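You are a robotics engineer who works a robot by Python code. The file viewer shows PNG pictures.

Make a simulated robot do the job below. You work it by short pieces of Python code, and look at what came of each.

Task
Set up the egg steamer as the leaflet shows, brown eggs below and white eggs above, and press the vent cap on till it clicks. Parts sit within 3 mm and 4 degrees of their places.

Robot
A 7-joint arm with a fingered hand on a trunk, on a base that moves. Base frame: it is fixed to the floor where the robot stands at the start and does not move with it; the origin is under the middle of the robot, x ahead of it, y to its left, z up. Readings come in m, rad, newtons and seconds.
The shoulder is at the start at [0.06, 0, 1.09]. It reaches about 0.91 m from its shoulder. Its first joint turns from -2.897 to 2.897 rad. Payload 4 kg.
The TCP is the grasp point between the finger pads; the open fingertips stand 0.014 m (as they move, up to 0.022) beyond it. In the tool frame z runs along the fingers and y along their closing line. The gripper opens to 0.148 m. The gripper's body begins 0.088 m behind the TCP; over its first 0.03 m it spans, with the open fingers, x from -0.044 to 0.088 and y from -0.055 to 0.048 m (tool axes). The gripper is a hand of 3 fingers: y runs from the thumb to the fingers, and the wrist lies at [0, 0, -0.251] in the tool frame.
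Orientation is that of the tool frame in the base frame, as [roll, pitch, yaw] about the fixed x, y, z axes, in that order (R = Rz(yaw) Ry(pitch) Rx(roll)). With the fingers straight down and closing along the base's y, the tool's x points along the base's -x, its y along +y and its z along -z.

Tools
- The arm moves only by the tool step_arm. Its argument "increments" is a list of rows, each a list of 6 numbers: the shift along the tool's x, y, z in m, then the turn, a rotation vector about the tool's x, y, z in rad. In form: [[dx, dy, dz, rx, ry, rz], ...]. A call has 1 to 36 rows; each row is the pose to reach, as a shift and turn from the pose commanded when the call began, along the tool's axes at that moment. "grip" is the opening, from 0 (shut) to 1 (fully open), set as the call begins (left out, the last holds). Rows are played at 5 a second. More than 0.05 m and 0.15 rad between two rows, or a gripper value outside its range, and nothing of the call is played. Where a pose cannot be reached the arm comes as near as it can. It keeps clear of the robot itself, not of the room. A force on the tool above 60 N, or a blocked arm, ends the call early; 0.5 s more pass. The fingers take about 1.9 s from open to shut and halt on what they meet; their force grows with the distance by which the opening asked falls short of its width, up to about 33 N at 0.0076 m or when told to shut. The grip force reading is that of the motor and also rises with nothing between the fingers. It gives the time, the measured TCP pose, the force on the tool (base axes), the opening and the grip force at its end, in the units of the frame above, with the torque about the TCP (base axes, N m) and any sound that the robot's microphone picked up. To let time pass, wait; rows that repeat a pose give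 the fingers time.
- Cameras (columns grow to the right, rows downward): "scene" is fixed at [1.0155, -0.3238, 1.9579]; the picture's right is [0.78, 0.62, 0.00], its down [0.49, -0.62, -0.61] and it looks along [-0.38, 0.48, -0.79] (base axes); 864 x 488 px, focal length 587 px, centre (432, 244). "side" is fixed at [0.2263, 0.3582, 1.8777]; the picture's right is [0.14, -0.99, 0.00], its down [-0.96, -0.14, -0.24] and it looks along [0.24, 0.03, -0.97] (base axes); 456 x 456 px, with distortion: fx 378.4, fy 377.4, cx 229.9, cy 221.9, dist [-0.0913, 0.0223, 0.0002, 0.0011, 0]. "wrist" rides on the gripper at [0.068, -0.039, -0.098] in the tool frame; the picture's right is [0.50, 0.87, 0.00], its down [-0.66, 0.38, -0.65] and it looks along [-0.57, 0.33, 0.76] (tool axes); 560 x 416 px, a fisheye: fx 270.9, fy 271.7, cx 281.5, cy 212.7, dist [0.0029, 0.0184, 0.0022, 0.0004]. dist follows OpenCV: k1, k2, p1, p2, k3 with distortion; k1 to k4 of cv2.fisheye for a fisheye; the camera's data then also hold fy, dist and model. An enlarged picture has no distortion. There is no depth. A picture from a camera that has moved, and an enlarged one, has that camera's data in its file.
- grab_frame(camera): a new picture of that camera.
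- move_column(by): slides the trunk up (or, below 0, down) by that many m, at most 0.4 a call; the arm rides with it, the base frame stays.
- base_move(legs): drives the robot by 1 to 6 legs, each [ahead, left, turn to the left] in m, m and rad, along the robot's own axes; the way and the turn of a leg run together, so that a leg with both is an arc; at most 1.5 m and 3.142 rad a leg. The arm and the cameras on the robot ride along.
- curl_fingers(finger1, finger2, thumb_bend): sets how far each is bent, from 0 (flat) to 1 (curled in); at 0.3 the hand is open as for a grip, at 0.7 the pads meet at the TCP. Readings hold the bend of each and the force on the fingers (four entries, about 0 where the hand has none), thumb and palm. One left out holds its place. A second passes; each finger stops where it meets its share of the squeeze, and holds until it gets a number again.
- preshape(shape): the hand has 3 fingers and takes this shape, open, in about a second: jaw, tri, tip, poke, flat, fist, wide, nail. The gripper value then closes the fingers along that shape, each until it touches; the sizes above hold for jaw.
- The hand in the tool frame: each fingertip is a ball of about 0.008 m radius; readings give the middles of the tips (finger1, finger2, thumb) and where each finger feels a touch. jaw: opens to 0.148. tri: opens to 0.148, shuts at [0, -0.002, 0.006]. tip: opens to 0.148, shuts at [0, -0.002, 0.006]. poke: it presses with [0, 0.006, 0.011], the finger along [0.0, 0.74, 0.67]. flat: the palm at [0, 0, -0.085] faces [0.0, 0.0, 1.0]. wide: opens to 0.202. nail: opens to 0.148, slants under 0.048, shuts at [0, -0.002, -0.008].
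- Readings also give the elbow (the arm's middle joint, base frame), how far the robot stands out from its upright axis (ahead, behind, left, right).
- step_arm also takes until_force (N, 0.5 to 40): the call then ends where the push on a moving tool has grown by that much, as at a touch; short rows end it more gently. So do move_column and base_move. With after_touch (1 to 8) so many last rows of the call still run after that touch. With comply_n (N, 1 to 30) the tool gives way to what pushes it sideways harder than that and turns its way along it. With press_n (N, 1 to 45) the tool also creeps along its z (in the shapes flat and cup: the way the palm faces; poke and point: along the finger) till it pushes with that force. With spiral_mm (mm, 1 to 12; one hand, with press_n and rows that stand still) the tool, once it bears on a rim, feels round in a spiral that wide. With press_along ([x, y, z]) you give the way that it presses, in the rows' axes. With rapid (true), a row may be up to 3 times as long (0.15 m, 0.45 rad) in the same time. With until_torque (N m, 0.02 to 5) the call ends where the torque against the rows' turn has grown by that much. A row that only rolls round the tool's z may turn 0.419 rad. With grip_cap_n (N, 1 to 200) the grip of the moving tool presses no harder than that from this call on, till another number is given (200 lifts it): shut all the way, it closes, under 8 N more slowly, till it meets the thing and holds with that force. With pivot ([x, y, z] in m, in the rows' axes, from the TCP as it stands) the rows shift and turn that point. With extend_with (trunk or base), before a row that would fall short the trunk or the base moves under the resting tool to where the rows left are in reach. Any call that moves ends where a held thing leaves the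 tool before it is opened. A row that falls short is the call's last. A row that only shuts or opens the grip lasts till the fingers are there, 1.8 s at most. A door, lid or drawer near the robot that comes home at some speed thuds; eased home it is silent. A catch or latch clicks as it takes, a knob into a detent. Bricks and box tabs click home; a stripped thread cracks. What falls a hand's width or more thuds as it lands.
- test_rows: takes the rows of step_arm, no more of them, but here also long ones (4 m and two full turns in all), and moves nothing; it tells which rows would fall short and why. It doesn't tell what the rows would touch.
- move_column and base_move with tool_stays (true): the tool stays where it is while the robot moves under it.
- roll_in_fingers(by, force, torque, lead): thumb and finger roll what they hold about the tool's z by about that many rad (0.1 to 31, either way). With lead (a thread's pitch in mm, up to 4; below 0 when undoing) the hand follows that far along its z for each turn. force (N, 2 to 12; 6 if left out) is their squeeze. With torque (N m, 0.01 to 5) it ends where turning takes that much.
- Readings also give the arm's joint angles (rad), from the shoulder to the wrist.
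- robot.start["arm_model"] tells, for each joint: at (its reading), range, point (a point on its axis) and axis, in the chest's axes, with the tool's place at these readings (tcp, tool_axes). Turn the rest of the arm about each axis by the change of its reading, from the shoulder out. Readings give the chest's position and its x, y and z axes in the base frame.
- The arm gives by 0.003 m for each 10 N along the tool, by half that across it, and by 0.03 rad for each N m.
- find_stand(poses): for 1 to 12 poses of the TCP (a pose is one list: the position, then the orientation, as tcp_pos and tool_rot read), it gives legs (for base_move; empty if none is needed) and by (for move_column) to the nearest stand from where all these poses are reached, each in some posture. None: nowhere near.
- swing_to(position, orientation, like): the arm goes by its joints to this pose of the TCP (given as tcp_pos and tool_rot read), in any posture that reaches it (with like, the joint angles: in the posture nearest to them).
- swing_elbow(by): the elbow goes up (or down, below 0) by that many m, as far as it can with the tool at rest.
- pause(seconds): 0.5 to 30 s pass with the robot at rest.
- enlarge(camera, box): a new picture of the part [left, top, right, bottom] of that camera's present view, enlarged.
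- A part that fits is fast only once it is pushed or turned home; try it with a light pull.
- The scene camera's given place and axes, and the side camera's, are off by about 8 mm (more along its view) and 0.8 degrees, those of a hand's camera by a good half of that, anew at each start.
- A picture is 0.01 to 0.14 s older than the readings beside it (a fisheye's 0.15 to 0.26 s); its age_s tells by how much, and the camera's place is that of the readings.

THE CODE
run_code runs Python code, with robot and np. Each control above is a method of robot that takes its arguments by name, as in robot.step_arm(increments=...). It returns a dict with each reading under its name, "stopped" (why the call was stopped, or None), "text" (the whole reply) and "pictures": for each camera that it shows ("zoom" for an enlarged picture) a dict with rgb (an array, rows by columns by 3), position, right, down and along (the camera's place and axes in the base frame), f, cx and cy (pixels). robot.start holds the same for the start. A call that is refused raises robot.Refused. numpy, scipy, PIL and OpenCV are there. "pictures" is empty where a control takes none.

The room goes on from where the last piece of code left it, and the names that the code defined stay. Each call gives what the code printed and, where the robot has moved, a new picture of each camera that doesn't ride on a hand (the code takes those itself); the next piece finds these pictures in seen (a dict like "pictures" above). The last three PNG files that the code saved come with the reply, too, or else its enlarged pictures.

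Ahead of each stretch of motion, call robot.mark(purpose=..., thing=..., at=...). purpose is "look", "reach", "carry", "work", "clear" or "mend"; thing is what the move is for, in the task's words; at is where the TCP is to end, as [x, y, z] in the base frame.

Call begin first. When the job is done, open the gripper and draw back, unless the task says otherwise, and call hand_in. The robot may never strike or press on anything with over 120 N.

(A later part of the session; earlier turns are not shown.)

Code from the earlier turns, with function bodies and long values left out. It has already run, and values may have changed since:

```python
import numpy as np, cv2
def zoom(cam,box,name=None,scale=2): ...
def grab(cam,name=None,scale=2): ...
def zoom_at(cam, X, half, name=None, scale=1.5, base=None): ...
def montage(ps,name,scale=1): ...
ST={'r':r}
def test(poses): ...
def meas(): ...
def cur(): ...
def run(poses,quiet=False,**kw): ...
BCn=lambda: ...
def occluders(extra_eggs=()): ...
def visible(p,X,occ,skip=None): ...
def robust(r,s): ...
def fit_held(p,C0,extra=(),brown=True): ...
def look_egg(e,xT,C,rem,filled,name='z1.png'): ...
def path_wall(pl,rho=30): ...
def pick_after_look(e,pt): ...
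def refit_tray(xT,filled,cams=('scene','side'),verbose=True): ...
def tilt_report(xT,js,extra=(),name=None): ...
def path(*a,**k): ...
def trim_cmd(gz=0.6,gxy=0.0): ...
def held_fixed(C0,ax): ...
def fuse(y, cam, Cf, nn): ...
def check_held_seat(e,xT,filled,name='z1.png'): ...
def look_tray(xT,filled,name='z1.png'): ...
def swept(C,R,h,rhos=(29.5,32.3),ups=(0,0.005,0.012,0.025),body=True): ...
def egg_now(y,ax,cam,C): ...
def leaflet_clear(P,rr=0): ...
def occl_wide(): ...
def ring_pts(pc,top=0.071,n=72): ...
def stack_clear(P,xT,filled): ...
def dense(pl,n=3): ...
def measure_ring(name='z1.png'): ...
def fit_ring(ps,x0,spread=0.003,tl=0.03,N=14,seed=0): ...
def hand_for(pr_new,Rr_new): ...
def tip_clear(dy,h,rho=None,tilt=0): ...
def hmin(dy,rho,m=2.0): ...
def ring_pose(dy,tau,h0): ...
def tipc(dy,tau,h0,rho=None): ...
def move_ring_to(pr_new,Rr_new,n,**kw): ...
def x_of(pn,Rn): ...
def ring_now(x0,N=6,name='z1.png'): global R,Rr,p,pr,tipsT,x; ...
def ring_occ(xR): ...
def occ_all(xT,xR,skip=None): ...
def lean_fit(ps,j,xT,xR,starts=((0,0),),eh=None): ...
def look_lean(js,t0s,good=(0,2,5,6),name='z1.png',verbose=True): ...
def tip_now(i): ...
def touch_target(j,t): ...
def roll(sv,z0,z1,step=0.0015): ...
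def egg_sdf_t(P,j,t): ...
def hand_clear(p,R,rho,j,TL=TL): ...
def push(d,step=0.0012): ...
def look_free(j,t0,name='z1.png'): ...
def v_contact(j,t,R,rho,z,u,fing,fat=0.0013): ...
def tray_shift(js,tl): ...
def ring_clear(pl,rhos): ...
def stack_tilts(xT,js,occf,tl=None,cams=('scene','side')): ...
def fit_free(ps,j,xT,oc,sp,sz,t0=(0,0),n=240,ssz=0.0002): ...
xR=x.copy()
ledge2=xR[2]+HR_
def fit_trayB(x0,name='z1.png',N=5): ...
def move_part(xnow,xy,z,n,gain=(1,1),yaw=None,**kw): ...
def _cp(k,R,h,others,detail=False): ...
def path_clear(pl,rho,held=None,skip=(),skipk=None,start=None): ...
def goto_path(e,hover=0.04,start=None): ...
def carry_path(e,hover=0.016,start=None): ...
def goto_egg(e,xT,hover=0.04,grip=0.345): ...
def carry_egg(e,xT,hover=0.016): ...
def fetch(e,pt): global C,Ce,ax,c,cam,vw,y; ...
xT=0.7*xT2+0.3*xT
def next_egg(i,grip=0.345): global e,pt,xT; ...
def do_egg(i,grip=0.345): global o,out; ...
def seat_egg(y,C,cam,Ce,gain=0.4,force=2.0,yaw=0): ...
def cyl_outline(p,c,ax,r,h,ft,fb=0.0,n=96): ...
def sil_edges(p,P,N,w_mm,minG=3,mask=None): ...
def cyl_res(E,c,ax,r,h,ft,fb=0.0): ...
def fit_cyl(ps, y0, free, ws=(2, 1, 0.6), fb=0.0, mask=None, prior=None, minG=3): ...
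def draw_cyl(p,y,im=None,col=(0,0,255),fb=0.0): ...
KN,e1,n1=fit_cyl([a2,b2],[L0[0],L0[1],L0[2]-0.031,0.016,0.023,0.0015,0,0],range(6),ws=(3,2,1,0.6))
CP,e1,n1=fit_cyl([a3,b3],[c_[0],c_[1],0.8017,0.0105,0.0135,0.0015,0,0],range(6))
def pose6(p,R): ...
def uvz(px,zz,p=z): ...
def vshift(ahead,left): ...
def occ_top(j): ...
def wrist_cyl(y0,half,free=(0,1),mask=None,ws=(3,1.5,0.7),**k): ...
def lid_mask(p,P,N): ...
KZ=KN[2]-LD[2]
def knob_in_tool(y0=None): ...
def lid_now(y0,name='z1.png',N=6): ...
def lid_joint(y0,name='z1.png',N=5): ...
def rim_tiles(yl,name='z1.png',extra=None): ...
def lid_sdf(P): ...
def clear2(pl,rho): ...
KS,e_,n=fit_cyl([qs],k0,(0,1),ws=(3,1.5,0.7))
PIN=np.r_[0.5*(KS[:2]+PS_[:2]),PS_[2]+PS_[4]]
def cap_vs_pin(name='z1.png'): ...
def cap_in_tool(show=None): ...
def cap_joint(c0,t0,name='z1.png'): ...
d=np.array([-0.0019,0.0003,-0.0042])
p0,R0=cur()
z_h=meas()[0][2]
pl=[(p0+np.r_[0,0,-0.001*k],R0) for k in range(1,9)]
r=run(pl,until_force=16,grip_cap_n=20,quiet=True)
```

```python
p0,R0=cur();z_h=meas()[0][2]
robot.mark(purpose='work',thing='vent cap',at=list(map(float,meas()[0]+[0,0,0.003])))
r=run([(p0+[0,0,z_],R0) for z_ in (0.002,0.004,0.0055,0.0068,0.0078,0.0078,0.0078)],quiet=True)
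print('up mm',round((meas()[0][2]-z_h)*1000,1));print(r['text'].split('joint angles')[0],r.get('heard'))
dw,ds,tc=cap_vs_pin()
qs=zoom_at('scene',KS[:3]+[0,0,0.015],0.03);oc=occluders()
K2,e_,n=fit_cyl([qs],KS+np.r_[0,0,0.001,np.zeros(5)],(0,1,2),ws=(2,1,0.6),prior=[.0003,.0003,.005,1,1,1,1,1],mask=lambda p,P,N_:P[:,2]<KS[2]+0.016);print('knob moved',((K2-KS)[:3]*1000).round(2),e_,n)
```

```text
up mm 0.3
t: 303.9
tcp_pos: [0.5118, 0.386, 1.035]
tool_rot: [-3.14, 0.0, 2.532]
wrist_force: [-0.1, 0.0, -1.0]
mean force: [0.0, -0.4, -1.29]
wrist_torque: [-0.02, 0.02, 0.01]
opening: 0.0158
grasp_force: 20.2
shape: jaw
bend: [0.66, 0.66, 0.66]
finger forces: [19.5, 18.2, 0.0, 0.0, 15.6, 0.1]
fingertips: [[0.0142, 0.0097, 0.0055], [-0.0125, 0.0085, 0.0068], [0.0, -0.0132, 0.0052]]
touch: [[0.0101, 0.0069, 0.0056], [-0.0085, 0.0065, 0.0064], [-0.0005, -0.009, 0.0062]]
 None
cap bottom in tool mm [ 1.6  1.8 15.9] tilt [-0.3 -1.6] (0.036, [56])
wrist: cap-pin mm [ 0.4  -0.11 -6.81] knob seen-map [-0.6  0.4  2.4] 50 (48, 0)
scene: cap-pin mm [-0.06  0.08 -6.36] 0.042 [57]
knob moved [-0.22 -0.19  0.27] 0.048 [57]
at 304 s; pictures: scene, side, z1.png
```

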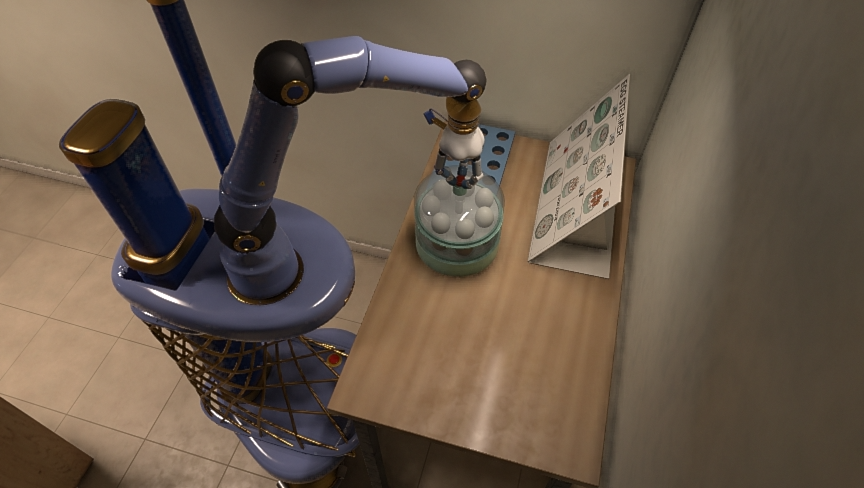

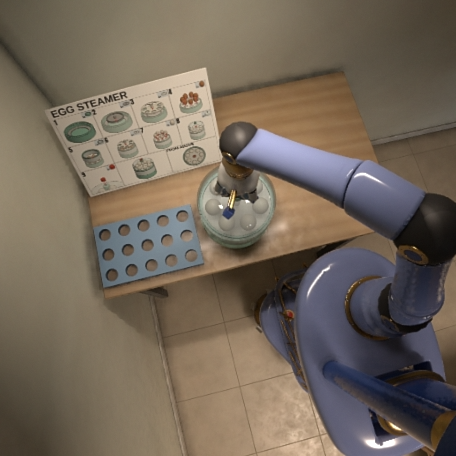

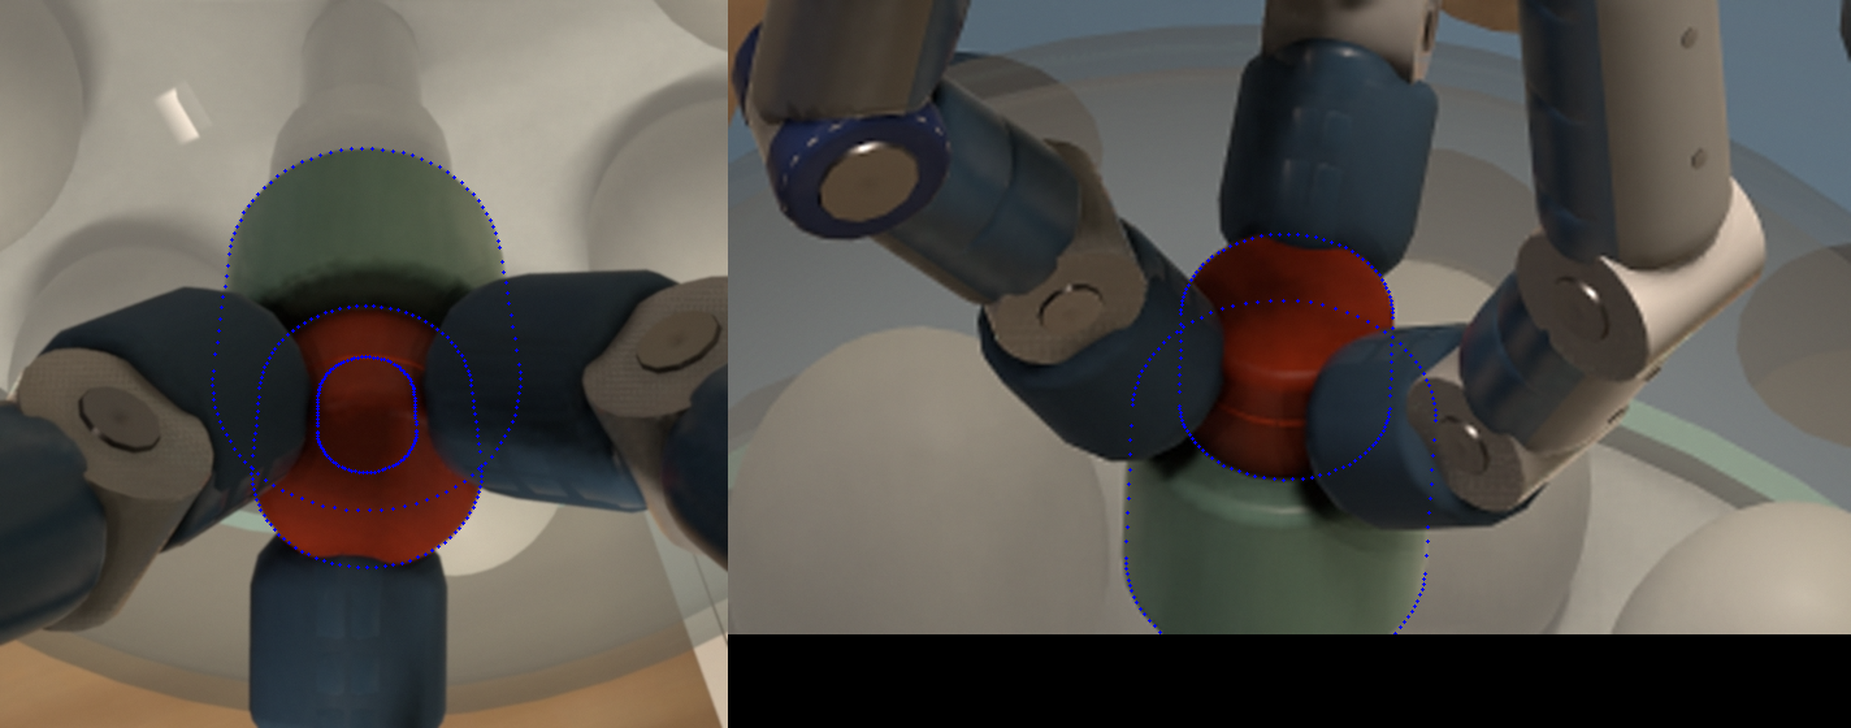

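```python
p0,R0=cur();endp=np.array([0.53,0.16,1.12])
robot.mark(purpose='clear',thing='vent cap',at=list(map(float,endp)))
pl=[(p0,R0)]+path([(np.r_[p0[:2],1.11],None),(endp,None)],blend=[0.04],vmax=0.042,acc=0.014)
print(clear2(pl,40)[:6]);test(pl)
r=run(pl,grip=1.0,grip_cap_n=200);print(r.get('heard'))
a=zoom_at('scene',np.r_[xR[:2],0.93],0.15);b=zoom_at('side',np.r_[xR[:2],0.96],0.125);montage([a,b],'z1.png',1.45)
```

```text
[(18, 224), (24, 230), (42, 241), (66, 263), (74, 285), (87, 306)]
every row is in reach
fingertips at the last pose, as now bent (base frame): [[0.524, 0.175, 1.114], [0.545, 0.159, 1.113], [0.522, 0.149, 1.114]]
t=308.8 tcp=[0.5299, 0.1603, 1.1195] rot=[3.141, -0.002, 2.532] F=[1.1, 0.0, -0.2] open=0.1474 gf=0.0 ff=[0.0, 0.0, 0.0, 0.0, 0.1, 0.0] stop=None
   joints allow a turn about the tool's z of: [3.491, -2.793]
   err mm [-0.1  0.3 -0.5] mrad [2. 1. 1.]
None
at 309 s; pictures: scene, side, z1.png
```

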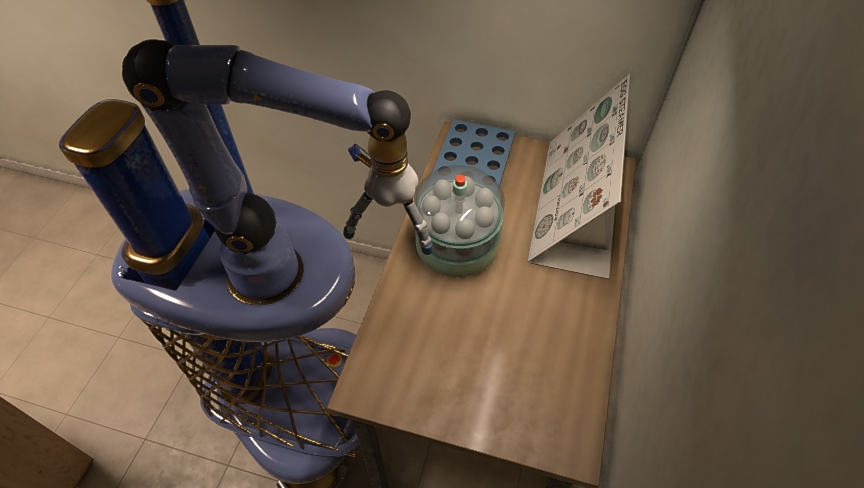

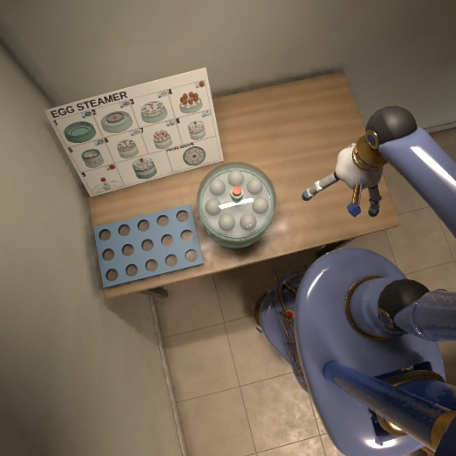

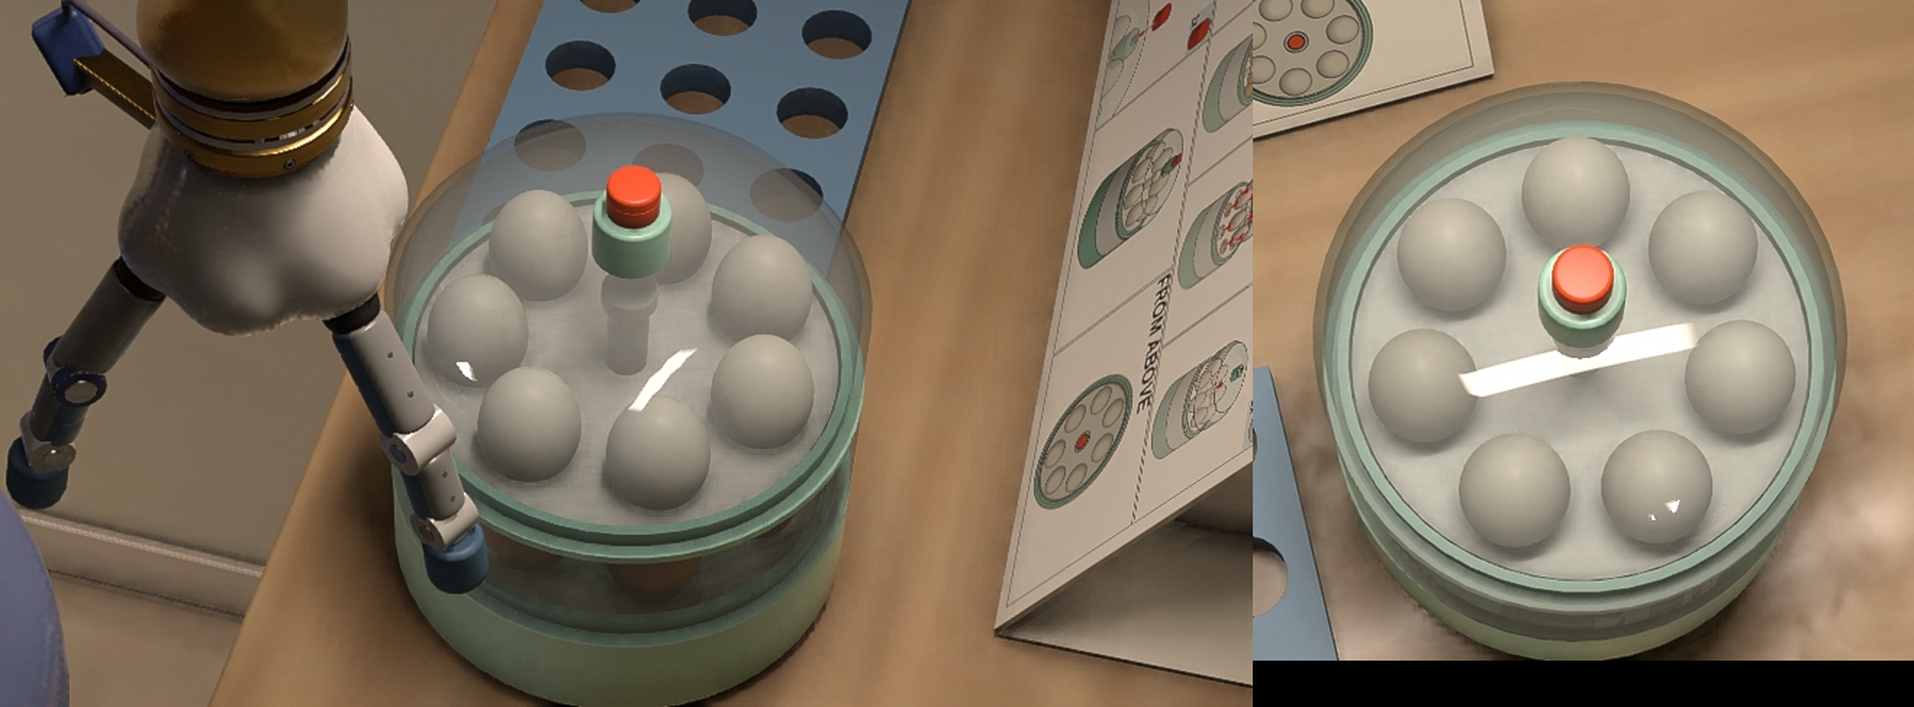

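```python
qq=[zoom_at(cm,KS[:3]+[0,0,0.022],0.035) for cm in ('scene','side')]
KF,e_,n=fit_cyl(qq,KS,(0,1,2),ws=(2,1,0.6),mask=lambda p,P,N_:visible(p,P,(np.array([PIN+[0,0,0.001]]),np.array([0.015]))));print('lid off ring',((KF[:2]-xR[:2])*1000).round(1),'off base',((KF[:2]-BCn())*1000).round(1),'rim over ledge',round((KF[2]-KZ-ledge2)*1000,1),e_,n)
CF,e_,n=fit_cyl(qq,np.r_[KF[:2],KF[2]+KN[4],CP[3:6],0,0],(0,1,2,6,7),ws=(1.5,1,0.5));print('cap off knob',((CF[:3]-KF[:3]-[0,0,KN[4]])*1000).round(2),'tilt',np.degrees(CF[6:]).round(1),e_,n)
def occ_fin(j):
    P,rr=occ_top(j);return np.vstack([P,KF[:3]+[0,0,0.012],KF[:3]+[0,0,0.03]]),np.r_[rr,0.021,0.015]
y_=stack_tilts(xT,list(range(7)),occ_fin)
pz=ring_now(xR,name=None)
montage([draw_cyl(q,CF,draw_cyl(q,KF)) for q in qq],'z1.png',1.2)
zl=zoom('side',[40,60,230,205],'z2.png',2.6)
s0=robot.start['pictures']['scene']['rgb'];s1=grab('scene')['rgb'];montage([s0[60:300,400:660],s1[60:300,400:660]],'z3.png',3)
```

```text
lid off ring [-1.1  0.9] off base [-1.  -0.4] rim over ledge 0.3 0.106 [77, 75]
cap off knob [0.06 0.05 0.42] tilt [0.1 0.6] 0.086 [111, 113]
shift mm/mrad [ 0.07 -0.08 -0.89 -2.62  0.23  0.11] 0.084
 egg 0 [-1.  -0.1] = 1.0 [68, 79]
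 egg 1 [-2.7 -2.2] = 3.5 [70, 78]
 egg 2 [-0.2  0.3] = 0.3 [26, 84]
 egg 3 [-0.3 -0.4] = 0.5 [59, 110]
 egg 4 [-1.6 -1. ] = 1.9 [74, 115]
 egg 5 [-1.3 -0. ] = 1.3 [70, 90]
 egg 6 [-0.6 -0.2] = 0.7 [45, 78]
ring bottom xy-base mm [ 0.28 -0.99] z 0.8596 tilt deg [0.02 0.07] yaw 0.0 0.125 770 tilt 0.07 lean az -17.0 low point over ledge mm 1.0
tip clearance [217.8 275.6 299.3]
at 309 s; pictures: z1.png, z2.png, z3.png
```

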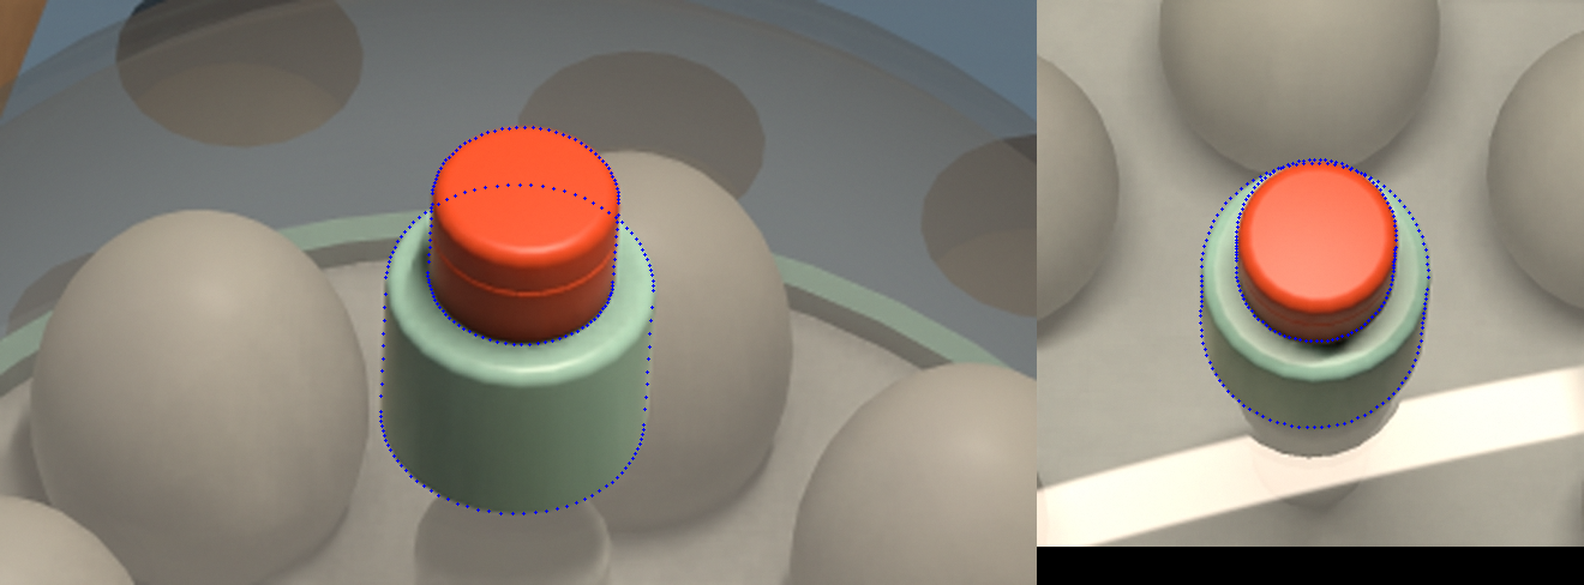

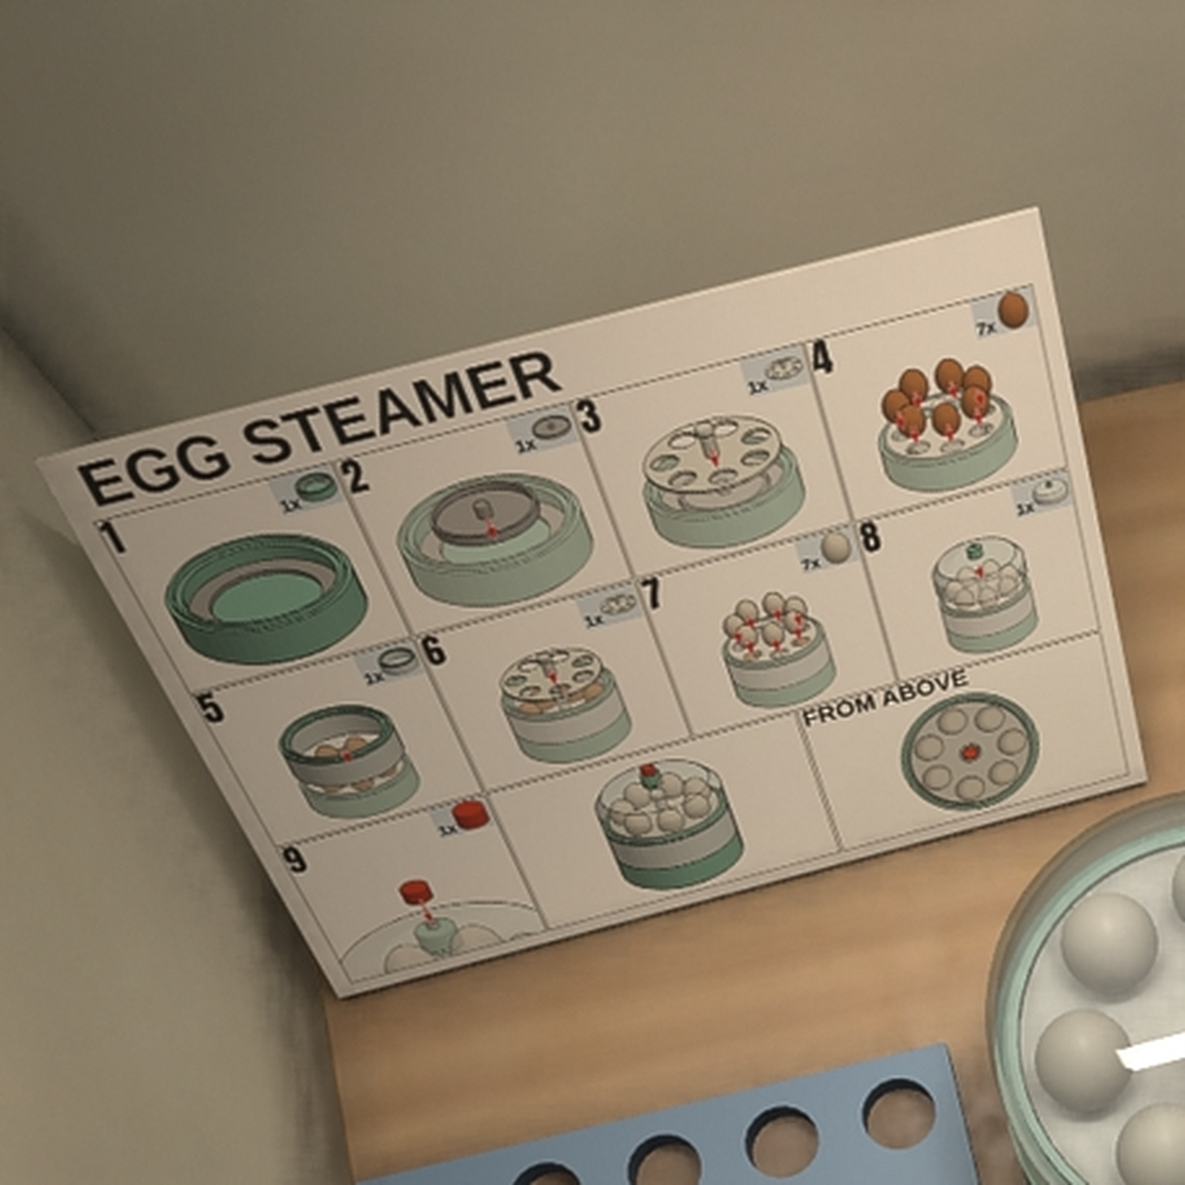

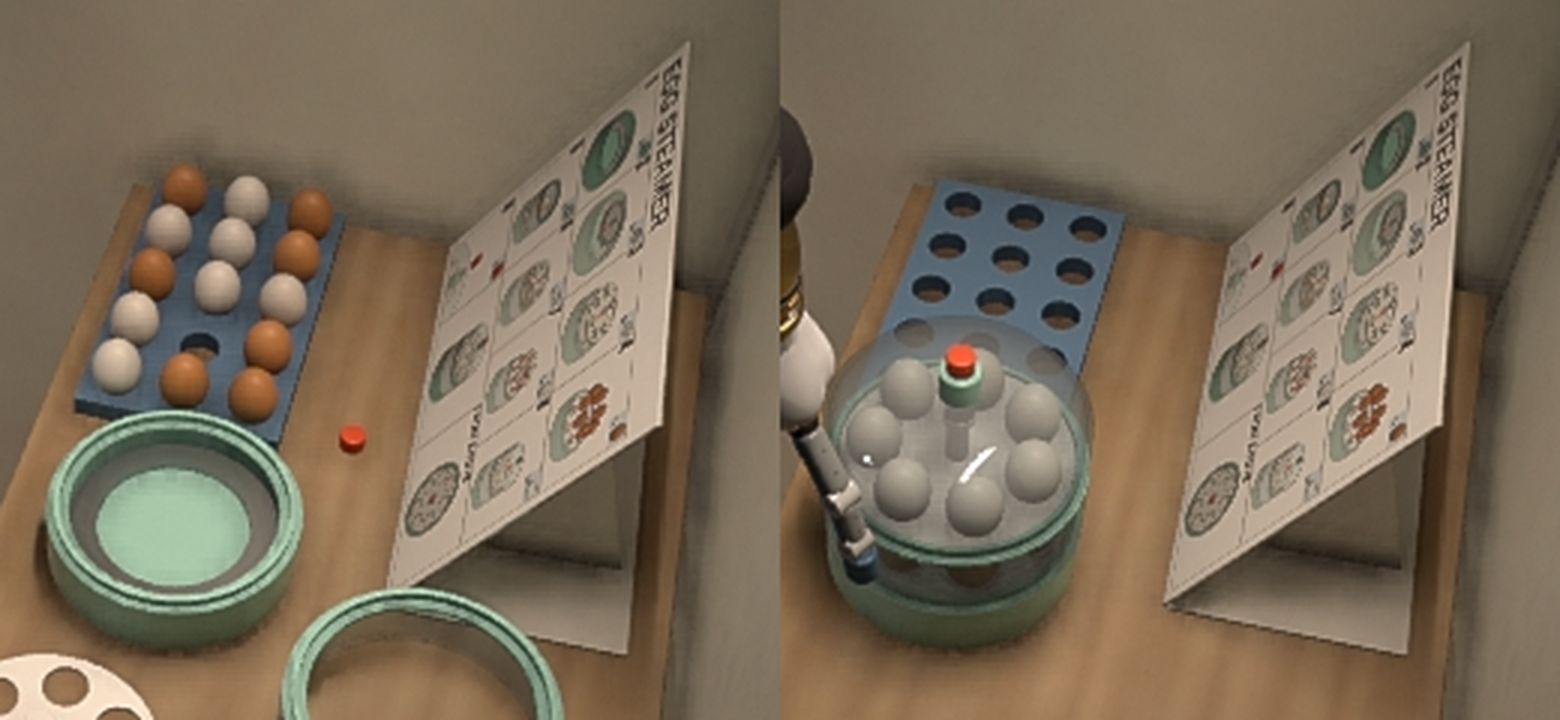

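Request:
hand_in()

```text
Handed in.
```

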